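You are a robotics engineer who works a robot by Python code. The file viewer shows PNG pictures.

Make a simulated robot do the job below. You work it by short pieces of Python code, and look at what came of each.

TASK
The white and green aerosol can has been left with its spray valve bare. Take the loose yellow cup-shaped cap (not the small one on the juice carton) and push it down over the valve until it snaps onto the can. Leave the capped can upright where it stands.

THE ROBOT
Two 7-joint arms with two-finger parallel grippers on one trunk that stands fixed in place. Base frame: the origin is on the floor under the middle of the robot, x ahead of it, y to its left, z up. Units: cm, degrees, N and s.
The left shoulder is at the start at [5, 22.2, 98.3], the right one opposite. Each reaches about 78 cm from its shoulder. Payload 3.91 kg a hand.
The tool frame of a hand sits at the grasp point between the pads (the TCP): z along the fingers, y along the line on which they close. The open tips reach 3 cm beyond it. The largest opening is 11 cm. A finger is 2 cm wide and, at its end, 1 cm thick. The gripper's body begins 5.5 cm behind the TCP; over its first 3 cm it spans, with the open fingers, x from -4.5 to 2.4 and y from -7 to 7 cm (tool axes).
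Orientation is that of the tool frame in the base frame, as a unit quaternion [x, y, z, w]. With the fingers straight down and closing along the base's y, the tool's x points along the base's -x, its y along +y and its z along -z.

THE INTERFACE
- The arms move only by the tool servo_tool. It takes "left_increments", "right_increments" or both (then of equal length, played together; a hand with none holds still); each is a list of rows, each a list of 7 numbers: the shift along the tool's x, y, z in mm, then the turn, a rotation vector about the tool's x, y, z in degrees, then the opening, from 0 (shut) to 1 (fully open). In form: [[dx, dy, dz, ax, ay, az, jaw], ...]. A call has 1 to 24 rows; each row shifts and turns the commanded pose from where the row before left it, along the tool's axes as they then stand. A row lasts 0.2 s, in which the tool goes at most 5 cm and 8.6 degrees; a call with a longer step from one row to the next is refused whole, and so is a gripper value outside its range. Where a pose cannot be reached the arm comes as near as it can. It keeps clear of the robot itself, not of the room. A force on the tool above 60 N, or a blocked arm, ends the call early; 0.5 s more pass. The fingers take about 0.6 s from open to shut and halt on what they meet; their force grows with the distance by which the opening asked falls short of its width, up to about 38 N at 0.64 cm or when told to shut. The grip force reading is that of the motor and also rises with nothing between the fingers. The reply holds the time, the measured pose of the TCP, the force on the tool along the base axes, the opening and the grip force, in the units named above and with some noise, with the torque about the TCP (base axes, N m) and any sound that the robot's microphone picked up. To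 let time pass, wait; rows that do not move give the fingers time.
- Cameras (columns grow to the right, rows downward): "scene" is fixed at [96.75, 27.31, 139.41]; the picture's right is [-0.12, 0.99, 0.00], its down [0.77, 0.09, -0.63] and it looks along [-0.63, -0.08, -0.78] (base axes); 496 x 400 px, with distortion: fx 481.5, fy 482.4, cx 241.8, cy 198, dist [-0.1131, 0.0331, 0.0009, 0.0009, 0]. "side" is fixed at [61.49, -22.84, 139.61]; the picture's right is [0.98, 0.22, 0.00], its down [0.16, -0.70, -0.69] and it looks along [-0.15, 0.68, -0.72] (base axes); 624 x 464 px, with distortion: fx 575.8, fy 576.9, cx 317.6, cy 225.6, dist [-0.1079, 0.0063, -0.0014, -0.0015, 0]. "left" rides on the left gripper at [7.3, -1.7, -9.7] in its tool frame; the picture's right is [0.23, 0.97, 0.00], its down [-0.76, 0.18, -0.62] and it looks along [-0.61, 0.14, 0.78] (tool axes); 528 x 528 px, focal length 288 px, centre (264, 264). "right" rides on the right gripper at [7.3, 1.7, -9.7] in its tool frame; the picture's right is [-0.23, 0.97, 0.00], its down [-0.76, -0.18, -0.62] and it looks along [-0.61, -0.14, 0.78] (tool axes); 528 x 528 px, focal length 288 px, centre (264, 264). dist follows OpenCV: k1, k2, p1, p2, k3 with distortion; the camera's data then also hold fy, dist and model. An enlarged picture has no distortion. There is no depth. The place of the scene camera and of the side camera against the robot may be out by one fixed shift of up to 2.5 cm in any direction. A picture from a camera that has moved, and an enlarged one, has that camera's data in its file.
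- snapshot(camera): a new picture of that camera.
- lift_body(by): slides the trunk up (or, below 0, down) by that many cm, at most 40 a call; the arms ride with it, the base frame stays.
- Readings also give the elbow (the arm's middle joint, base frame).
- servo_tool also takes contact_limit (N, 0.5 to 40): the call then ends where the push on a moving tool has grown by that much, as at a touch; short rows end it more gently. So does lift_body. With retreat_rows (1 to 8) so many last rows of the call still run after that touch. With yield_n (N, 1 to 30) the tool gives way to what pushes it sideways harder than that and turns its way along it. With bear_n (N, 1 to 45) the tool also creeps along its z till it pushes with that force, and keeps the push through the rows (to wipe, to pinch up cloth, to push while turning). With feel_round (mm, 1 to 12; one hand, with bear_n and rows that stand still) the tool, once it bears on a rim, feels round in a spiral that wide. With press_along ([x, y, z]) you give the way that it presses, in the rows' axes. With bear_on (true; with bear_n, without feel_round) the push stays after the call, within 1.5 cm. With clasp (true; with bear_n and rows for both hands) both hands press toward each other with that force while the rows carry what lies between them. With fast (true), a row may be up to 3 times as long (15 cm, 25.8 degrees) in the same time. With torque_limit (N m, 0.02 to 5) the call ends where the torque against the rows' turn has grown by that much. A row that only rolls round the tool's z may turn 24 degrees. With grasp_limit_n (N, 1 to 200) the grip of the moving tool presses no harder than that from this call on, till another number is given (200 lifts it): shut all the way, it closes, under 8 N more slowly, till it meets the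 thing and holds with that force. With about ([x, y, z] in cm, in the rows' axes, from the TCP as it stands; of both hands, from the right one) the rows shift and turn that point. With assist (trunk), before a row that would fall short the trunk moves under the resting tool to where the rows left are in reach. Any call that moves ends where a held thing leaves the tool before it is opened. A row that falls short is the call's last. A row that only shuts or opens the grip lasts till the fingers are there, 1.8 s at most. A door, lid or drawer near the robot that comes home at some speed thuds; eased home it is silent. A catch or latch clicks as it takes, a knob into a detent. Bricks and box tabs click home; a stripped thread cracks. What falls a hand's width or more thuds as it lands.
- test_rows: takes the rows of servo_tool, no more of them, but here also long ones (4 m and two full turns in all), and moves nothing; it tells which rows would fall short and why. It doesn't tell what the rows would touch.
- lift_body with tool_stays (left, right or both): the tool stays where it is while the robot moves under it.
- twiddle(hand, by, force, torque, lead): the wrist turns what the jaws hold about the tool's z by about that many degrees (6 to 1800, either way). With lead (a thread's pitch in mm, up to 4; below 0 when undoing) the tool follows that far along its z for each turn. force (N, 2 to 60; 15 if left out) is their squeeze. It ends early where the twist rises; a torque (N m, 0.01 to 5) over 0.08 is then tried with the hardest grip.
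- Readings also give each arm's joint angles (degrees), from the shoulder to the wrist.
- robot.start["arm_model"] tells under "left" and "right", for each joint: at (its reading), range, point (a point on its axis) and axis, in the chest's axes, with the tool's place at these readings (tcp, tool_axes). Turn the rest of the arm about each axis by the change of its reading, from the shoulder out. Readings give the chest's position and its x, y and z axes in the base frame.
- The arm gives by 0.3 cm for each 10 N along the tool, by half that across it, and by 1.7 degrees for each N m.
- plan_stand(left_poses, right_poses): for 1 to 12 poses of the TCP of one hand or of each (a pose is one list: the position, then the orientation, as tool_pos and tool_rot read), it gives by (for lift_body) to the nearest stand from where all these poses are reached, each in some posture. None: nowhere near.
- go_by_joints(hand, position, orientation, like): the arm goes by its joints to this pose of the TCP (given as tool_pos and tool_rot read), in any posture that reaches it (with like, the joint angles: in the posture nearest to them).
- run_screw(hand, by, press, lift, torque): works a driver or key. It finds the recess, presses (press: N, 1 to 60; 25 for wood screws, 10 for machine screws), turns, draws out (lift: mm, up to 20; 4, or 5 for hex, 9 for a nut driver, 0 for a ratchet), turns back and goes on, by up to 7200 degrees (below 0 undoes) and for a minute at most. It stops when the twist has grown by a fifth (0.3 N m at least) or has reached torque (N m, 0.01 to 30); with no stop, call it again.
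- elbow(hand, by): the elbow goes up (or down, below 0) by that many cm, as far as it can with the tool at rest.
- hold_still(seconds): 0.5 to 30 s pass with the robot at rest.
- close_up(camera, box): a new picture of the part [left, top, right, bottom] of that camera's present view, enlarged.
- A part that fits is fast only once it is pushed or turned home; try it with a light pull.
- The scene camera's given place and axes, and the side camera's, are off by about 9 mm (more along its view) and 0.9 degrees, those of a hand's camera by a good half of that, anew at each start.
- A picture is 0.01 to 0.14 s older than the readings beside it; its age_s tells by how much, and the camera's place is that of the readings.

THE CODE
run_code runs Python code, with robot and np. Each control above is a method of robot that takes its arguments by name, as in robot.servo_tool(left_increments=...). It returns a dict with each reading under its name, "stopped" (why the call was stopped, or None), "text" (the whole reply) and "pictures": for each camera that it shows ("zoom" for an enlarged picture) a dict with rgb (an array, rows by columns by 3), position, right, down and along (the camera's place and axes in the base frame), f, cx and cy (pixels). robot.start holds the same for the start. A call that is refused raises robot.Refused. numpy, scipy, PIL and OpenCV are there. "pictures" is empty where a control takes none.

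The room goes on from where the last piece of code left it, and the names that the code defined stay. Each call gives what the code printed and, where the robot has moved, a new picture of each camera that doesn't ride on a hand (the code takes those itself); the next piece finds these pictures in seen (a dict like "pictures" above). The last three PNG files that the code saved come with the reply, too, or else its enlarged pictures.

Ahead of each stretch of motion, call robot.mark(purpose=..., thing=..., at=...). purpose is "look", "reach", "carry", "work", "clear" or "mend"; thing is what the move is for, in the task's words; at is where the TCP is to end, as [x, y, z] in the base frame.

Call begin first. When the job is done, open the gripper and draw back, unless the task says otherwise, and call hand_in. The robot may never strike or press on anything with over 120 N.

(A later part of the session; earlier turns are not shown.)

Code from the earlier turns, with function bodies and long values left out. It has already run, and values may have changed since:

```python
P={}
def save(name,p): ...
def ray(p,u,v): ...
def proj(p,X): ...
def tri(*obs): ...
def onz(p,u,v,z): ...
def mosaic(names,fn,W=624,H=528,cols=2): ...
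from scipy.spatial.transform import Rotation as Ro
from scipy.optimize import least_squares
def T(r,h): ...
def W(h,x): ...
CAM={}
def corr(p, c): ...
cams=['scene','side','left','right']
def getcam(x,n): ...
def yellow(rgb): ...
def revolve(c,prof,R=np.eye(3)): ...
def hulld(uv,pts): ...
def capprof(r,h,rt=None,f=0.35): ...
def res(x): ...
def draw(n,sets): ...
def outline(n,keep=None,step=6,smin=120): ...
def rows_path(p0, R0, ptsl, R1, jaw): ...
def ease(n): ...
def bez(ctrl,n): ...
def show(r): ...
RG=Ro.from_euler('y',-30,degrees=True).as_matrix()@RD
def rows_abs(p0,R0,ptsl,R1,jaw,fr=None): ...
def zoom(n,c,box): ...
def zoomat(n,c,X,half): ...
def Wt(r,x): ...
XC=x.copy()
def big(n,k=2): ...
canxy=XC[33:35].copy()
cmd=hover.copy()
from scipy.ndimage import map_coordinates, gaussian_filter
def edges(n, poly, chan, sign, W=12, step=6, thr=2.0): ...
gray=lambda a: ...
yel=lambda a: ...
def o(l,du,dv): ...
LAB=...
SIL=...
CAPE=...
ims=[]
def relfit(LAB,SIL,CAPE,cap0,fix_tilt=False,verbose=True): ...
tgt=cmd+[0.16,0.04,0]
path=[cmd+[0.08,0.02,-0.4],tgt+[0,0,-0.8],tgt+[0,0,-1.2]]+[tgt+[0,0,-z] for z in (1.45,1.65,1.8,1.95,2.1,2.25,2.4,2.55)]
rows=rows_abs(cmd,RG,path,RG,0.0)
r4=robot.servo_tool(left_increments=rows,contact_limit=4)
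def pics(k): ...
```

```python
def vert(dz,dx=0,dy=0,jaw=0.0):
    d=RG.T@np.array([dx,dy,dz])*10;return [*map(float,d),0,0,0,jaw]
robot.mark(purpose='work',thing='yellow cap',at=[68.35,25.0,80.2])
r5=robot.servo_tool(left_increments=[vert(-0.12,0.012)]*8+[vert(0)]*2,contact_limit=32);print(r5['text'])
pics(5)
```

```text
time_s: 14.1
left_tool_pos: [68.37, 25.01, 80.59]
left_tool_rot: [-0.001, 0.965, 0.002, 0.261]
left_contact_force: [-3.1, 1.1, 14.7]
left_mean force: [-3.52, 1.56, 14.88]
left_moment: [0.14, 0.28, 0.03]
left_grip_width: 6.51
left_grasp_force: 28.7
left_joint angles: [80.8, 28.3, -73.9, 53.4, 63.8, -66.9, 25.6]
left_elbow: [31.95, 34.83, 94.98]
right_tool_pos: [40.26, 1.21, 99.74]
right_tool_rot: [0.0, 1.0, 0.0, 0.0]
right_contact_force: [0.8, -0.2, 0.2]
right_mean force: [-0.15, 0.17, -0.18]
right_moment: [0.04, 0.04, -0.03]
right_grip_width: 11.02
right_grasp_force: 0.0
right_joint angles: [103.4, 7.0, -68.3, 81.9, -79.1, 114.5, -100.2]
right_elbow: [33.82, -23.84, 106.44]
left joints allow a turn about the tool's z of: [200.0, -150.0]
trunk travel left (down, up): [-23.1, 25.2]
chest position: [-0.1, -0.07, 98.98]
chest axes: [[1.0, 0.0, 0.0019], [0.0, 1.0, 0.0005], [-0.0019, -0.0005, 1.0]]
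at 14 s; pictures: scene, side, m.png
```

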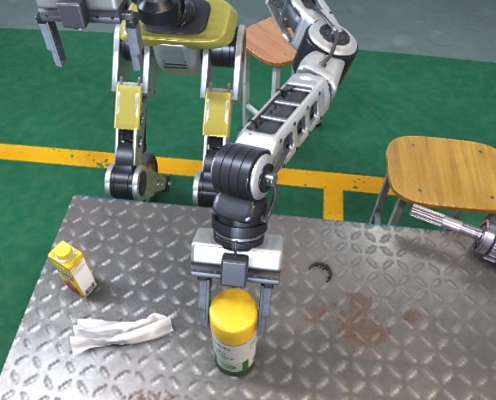

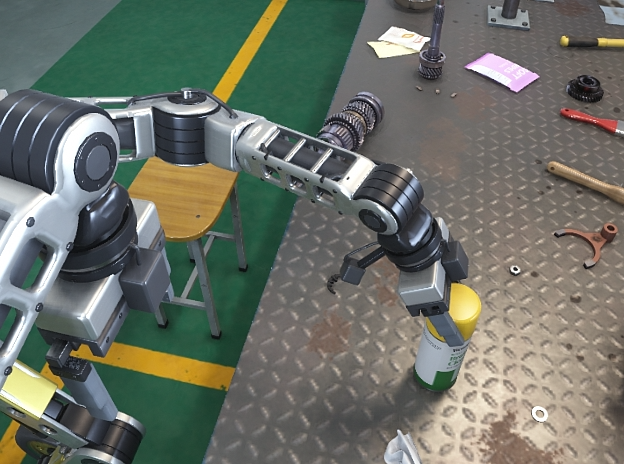

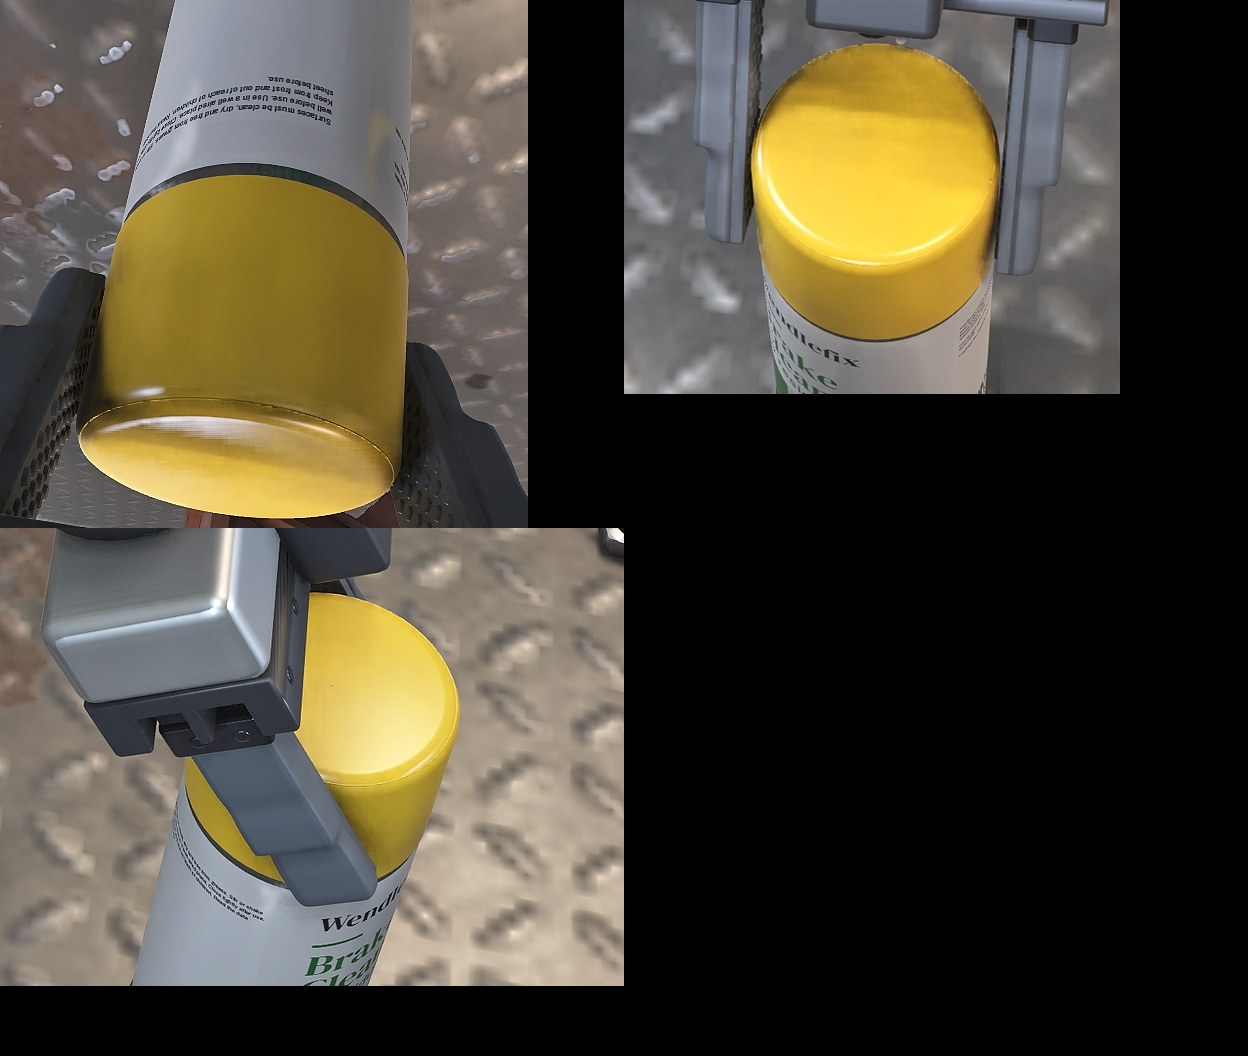

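```python
r6=robot.servo_tool(left_increments=[vert(-0.125,-0.012,0.004)]*8+[vert(0)]*2,contact_limit=25);print(r6['text'])
pics(6)
```

```text
time_s: 16.3
left_tool_pos: [68.38, 24.99, 80.56]
left_tool_rot: [-0.001, 0.963, 0.001, 0.27]
left_contact_force: [-4.5, 3.3, 27.8]
left_mean force: [-4.15, 2.06, 27.67]
left_moment: [0.19, 0.17, -0.01]
left_grip_width: 6.51
left_grasp_force: 28.3
left_joint angles: [80.3, 28.6, -73.8, 54.1, 63.1, -66.0, 26.1]
left_elbow: [31.8, 34.69, 95.04]
right_tool_pos: [40.04, 1.19, 99.86]
right_tool_rot: [0.0, 1.0, 0.001, 0.002]
right_contact_force: [-0.1, 0.4, -0.1]
right_mean force: [-0.2, 0.23, 0.26]
right_moment: [0.02, 0.02, 0.01]
right_grip_width: 11.02
right_grasp_force: 0.2
right_joint angles: [103.4, 7.0, -68.3, 81.9, -79.1, 114.4, -100.2]
right_elbow: [33.82, -23.84, 106.44]
left joints allow a turn about the tool's z of: [200.0, -150.0]
trunk travel left (down, up): [-23.1, 25.2]
chest position: [-0.18, 0.0, 98.78]
chest axes: [[1.0, 0.0, 0.0035], [0.0, 1.0, 0.0009], [-0.0035, -0.0009, 1.0]]
heard: snap
at 16 s; pictures: scene, side, m.png
```

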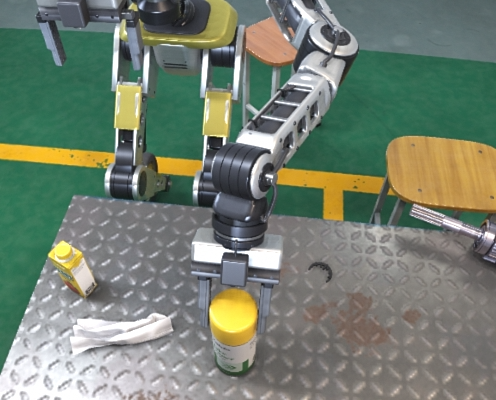

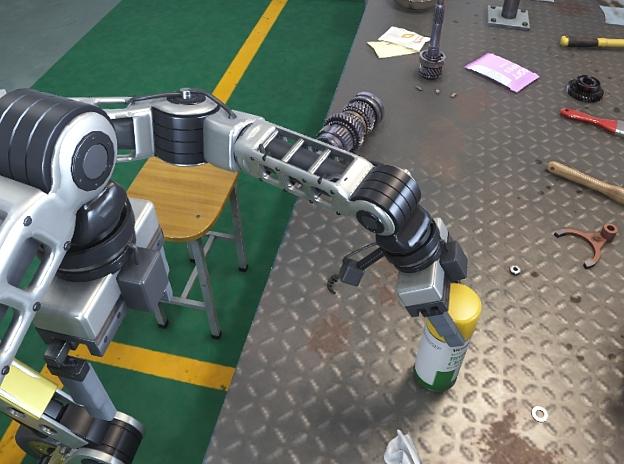

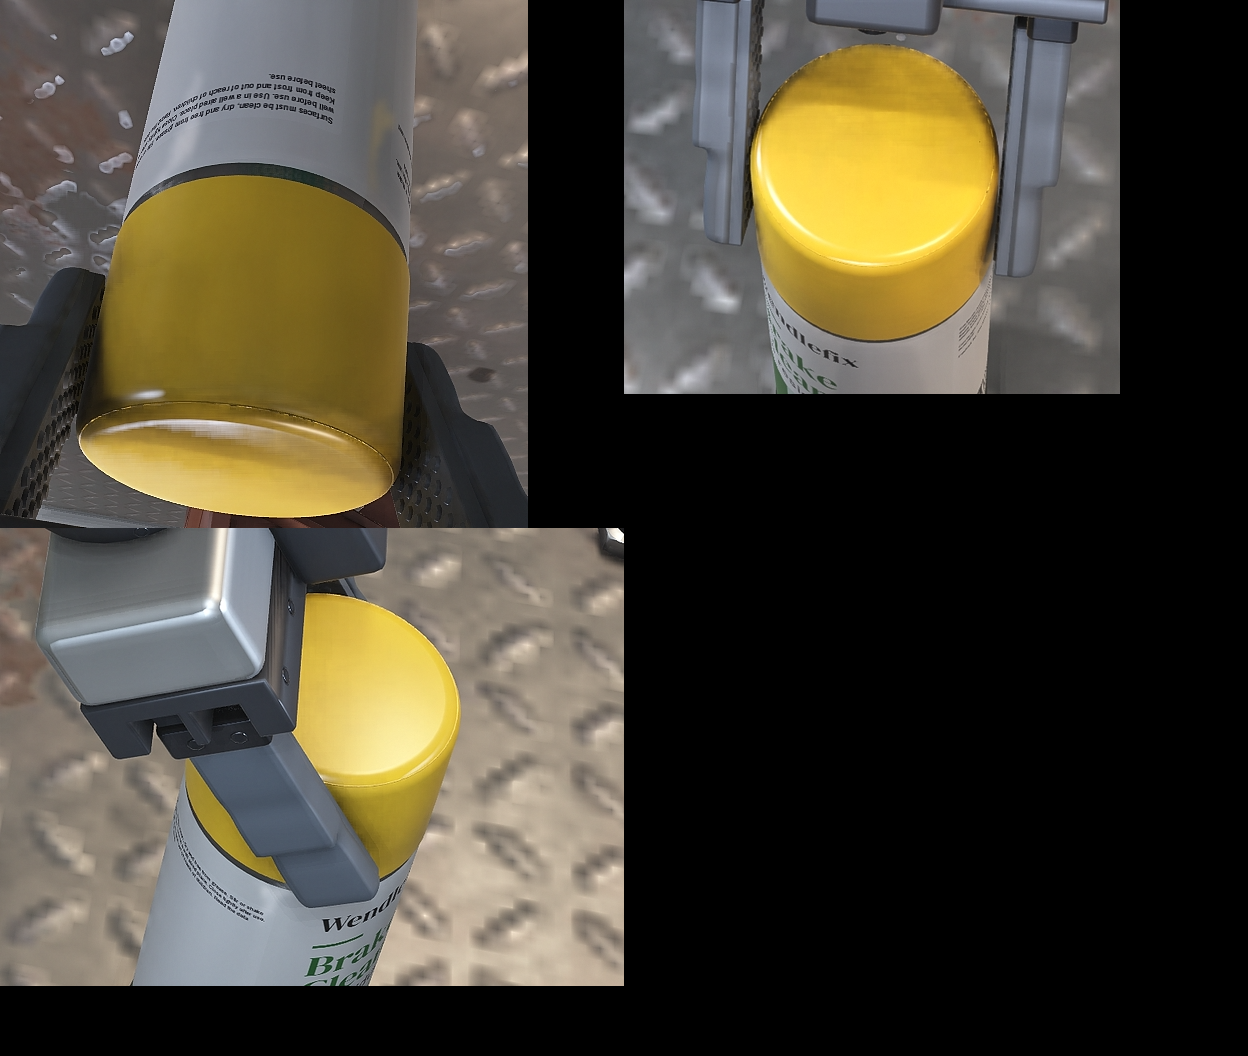

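```python
robot.mark(purpose='work',thing='yellow cap',at=[68.35,25.0,80.62])
r7=robot.servo_tool(left_increments=[vert(0.5),vert(0.7),vert(0.55,0,-0.03),vert(0.3),vert(0.12)]+[vert(0)]*4);print(r7['text'])
pics(7)
```

```text
time_s: 18.2
left_tool_pos: [68.53, 25.07, 80.66]
left_tool_rot: [-0.001, 0.966, -0.001, 0.258]
left_contact_force: [-0.1, 0.1, -2.6]
left_mean force: [0.31, 0.18, -2.07]
left_moment: [-0.04, -0.06, -0.02]
left_grip_width: 6.51
left_grasp_force: 28.9
left_joint angles: [80.9, 28.2, -73.3, 53.2, 63.9, -67.6, 25.2]
left_elbow: [32.02, 34.5, 95.06]
right_tool_pos: [40.36, 1.35, 99.78]
right_tool_rot: [-0.001, 1.0, 0.0, 0.0]
right_contact_force: [-0.6, 0.6, 0.5]
right_mean force: [-0.09, 0.01, -0.02]
right_moment: [0.01, -0.03, -0.01]
right_grip_width: 11.02
right_grasp_force: 0.1
right_joint angles: [103.4, 7.0, -68.3, 81.8, -79.0, 114.5, -100.2]
right_elbow: [33.82, -23.84, 106.44]
left joints allow a turn about the tool's z of: [200.0, -150.0]
trunk travel left (down, up): [-23.1, 25.2]
chest position: [-0.07, 0.1, 98.77]
chest axes: [[1.0, 0.0, -0.0003], [0.0, 1.0, -0.0001], [0.0003, 0.0001, 1.0]]
at 18 s; pictures: scene, side, m.png
```

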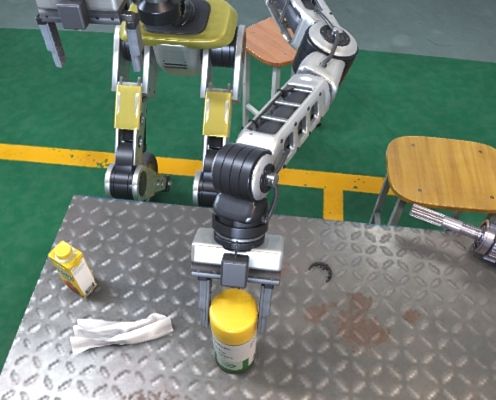

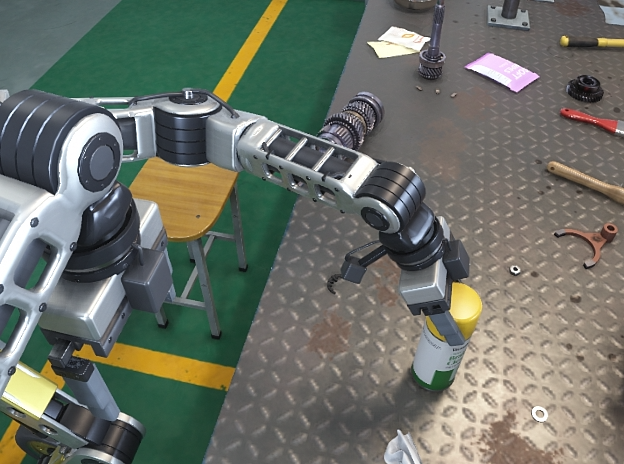

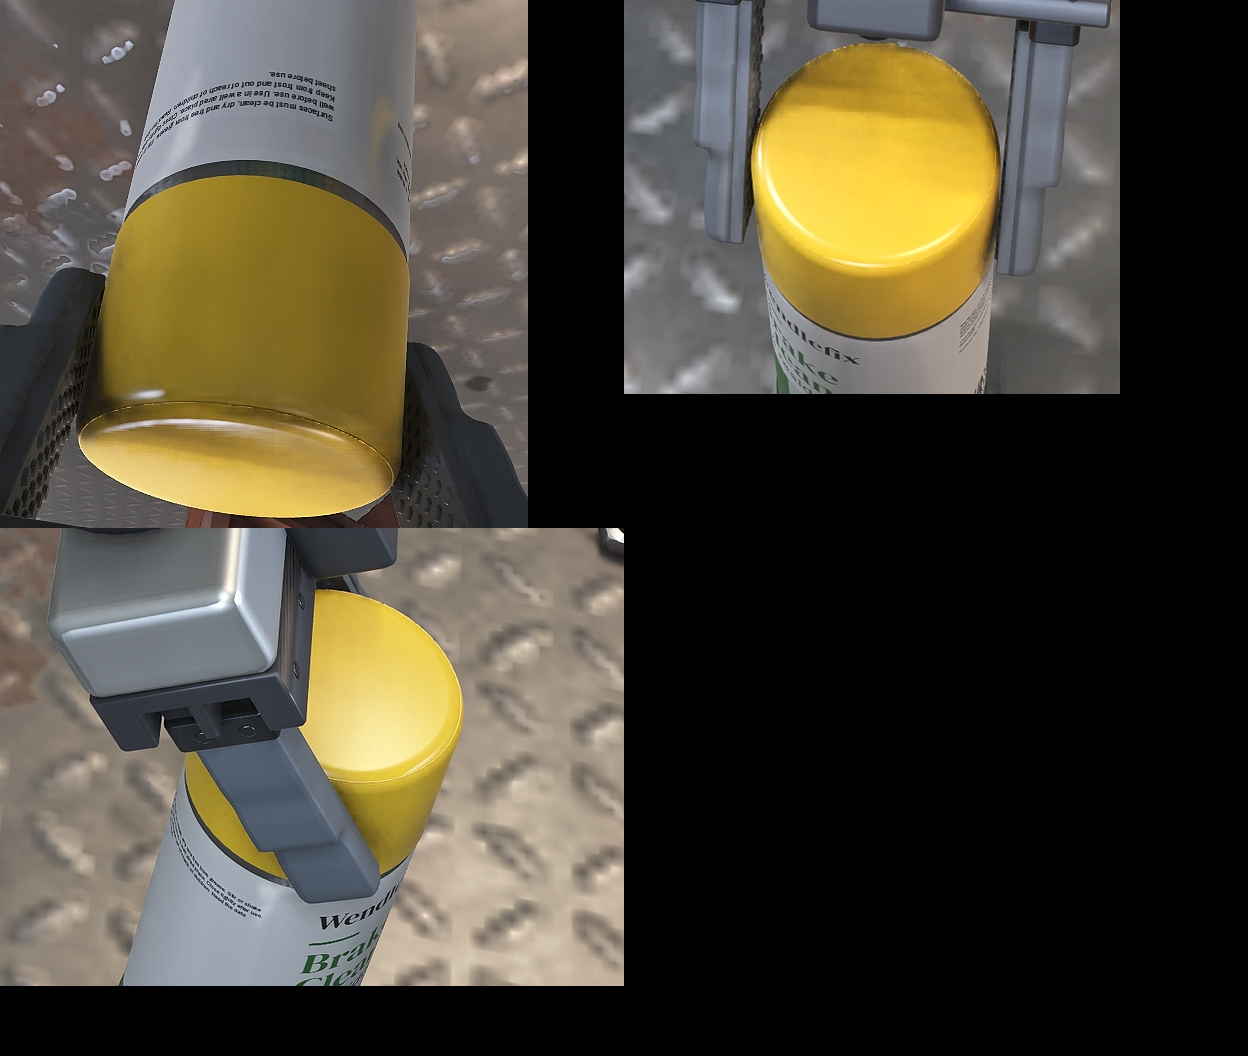

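```python
robot.mark(purpose='clear',thing='capped can',at=[60.5,25.0,92.5])
rows=[vert(-0.1,-0.1),vert(-0.06,-0.1),vert(0,jaw=0.64),vert(0,jaw=0.85)]
p0=np.array([68.3,25.0,80.6])
path=bez([p0,p0-6*RG[:,2],[60.5,25.0,92.5]],8)
rows+=rows_abs(p0,RG,path,RG,[0.92,1,1,1,1,1,1,1])
r8=robot.servo_tool(left_increments=rows);print(r8['text'])
s=robot.snapshot(camera='left');P['L_8']=s['pictures']['left'];CAM['L_8']='left'
zoomat('L_c8','left',[68.7,24.9,75],110)
zoomat('sc_8','scene',[68.8,24.9,73],52)
zoomat('sd_8','side',[68.8,24.9,73],70)
mosaic(['L_8','L_c8','sc_8','sd_8'],'m.png')
```

```text
time_s: 21.5
left_tool_pos: [60.4, 25.05, 92.52]
left_tool_rot: [-0.002, 0.966, -0.001, 0.26]
left_contact_force: [0.2, -0.1, 0.1]
left_moment: [-0.02, 0.02, 0.0]
left_grip_width: 10.99
left_grasp_force: 0.1
left_joint angles: [89.8, 41.5, -70.0, 80.9, 68.4, -85.5, 36.4]
left_elbow: [28.32, 40.62, 99.43]
right_tool_pos: [40.34, 1.35, 99.76]
right_tool_rot: [-0.001, 1.0, 0.0, 0.0]
right_contact_force: [-0.3, -0.2, 0.3]
right_moment: [-0.02, 0.01, -0.07]
right_grip_width: 11.02
right_grasp_force: 0.0
right_joint angles: [103.5, 7.0, -68.3, 81.8, -79.0, 114.5, -100.2]
right_elbow: [33.65, -23.98, 106.46]
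left joints allow a turn about the tool's z of: [210.0, -140.0]
trunk travel left (down, up): [-23.1, 25.2]
chest position: [-0.04, -0.02, 98.84]
chest axes: [[1.0, 0.0, 0.0], [0.0, 1.0, 0.0], [0.0, 0.0, 1.0]]
at 21 s; pictures: scene, side, m.png
```

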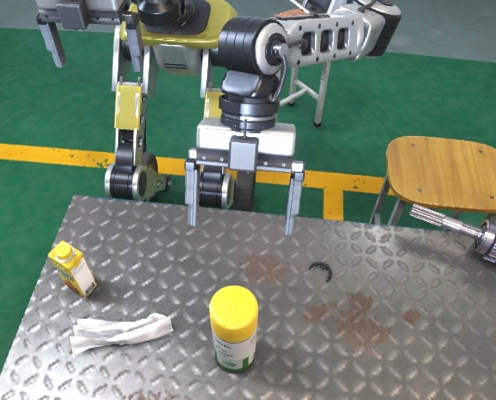

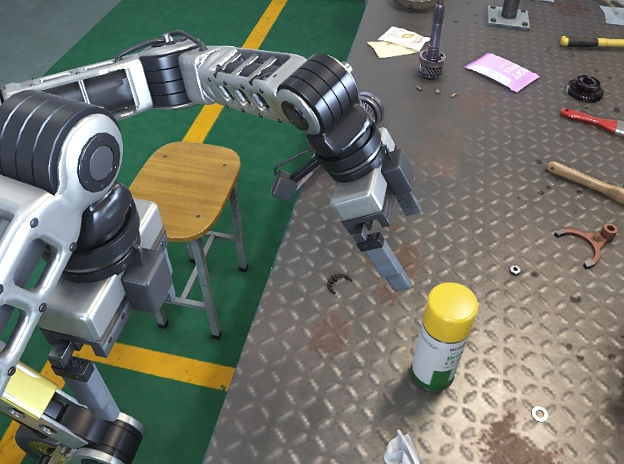

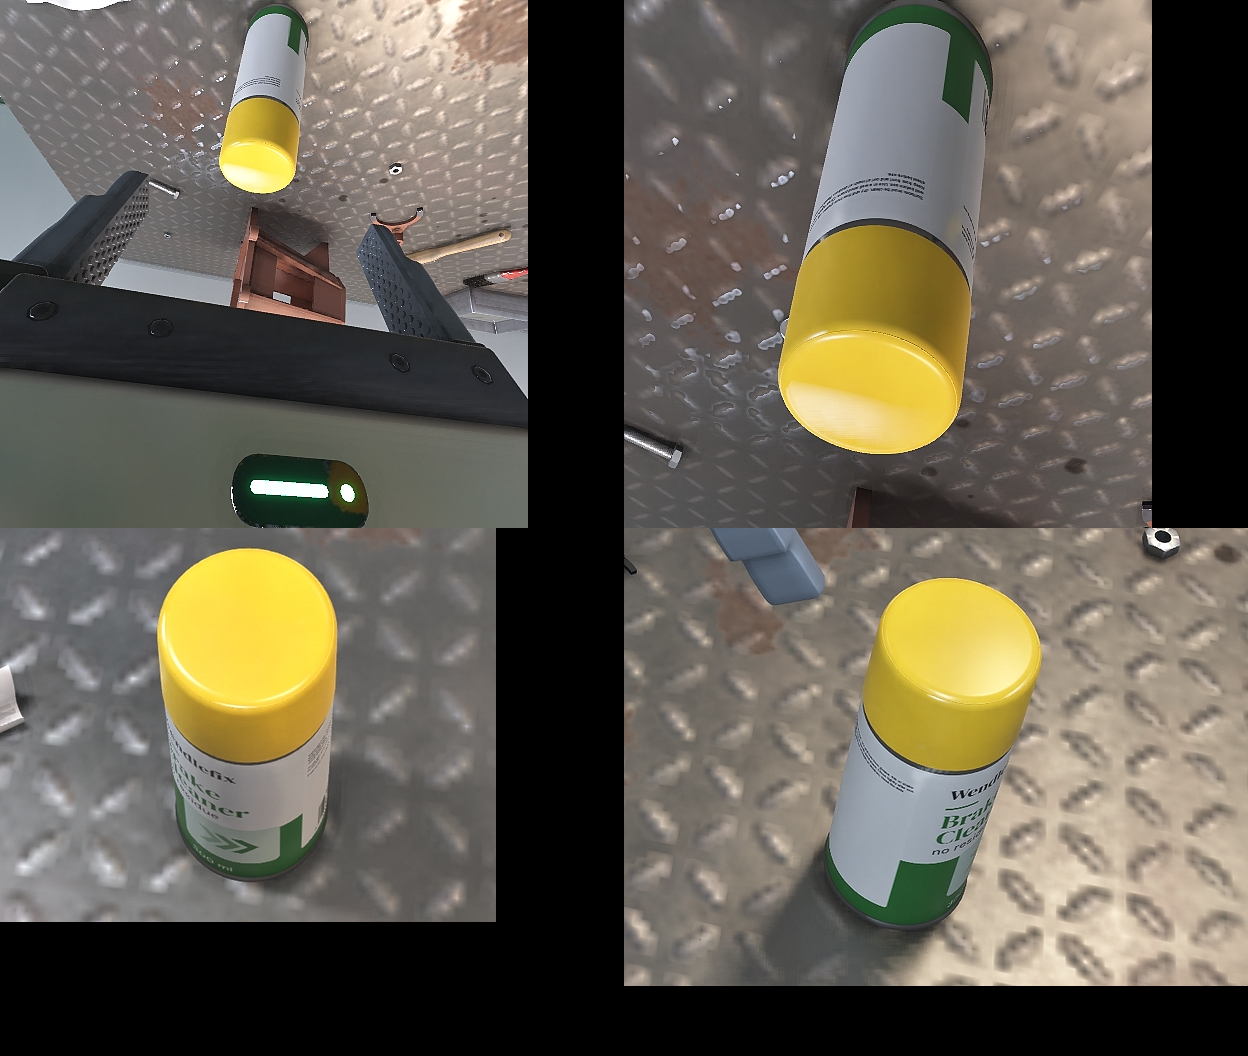

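```python
CE={n:outline(n,smin=150,step=5) for n in ('L_c8','sc_8','sd_8')}
LB={'L_c8':edges('L_c8',o([(810,247),(828,228),(870,218),(915,225),(950,247),(968,274)],624,0),gray,1,W=4),
    'sc_8':edges('sc_8',o([(172,723),(190,747),(220,761),(250,764),(285,757),(315,736),(329,714)],0,528),gray,-1,W=4),
    'sd_8':edges('sd_8',o([(864,718),(880,745),(915,767),(955,774),(985,768),(1004,756)],624,528),gray,-1,W=4)}
y=relfit(LB,{},CE,[68.5,24.9,76.9])
```

```text
cost 27.9 can [68.57  24.886 76.471  3.196] cap [68.56  24.896 76.82 ] tilt [0.045 0.34 ] +- [0.228 0.366] shape [3.166 4.465 3.155 0.36 ]
 cams [-0.011 -0.086 -0.019  0.055 -0.049 -0.066  0.032 -0.229  0.05 ] 
 offset cap-can [-0.01   0.01   0.349]
at 21 s; pictures: none, as the robot has not moved
```

Request:
hand_in()

```text
Handed in.
```

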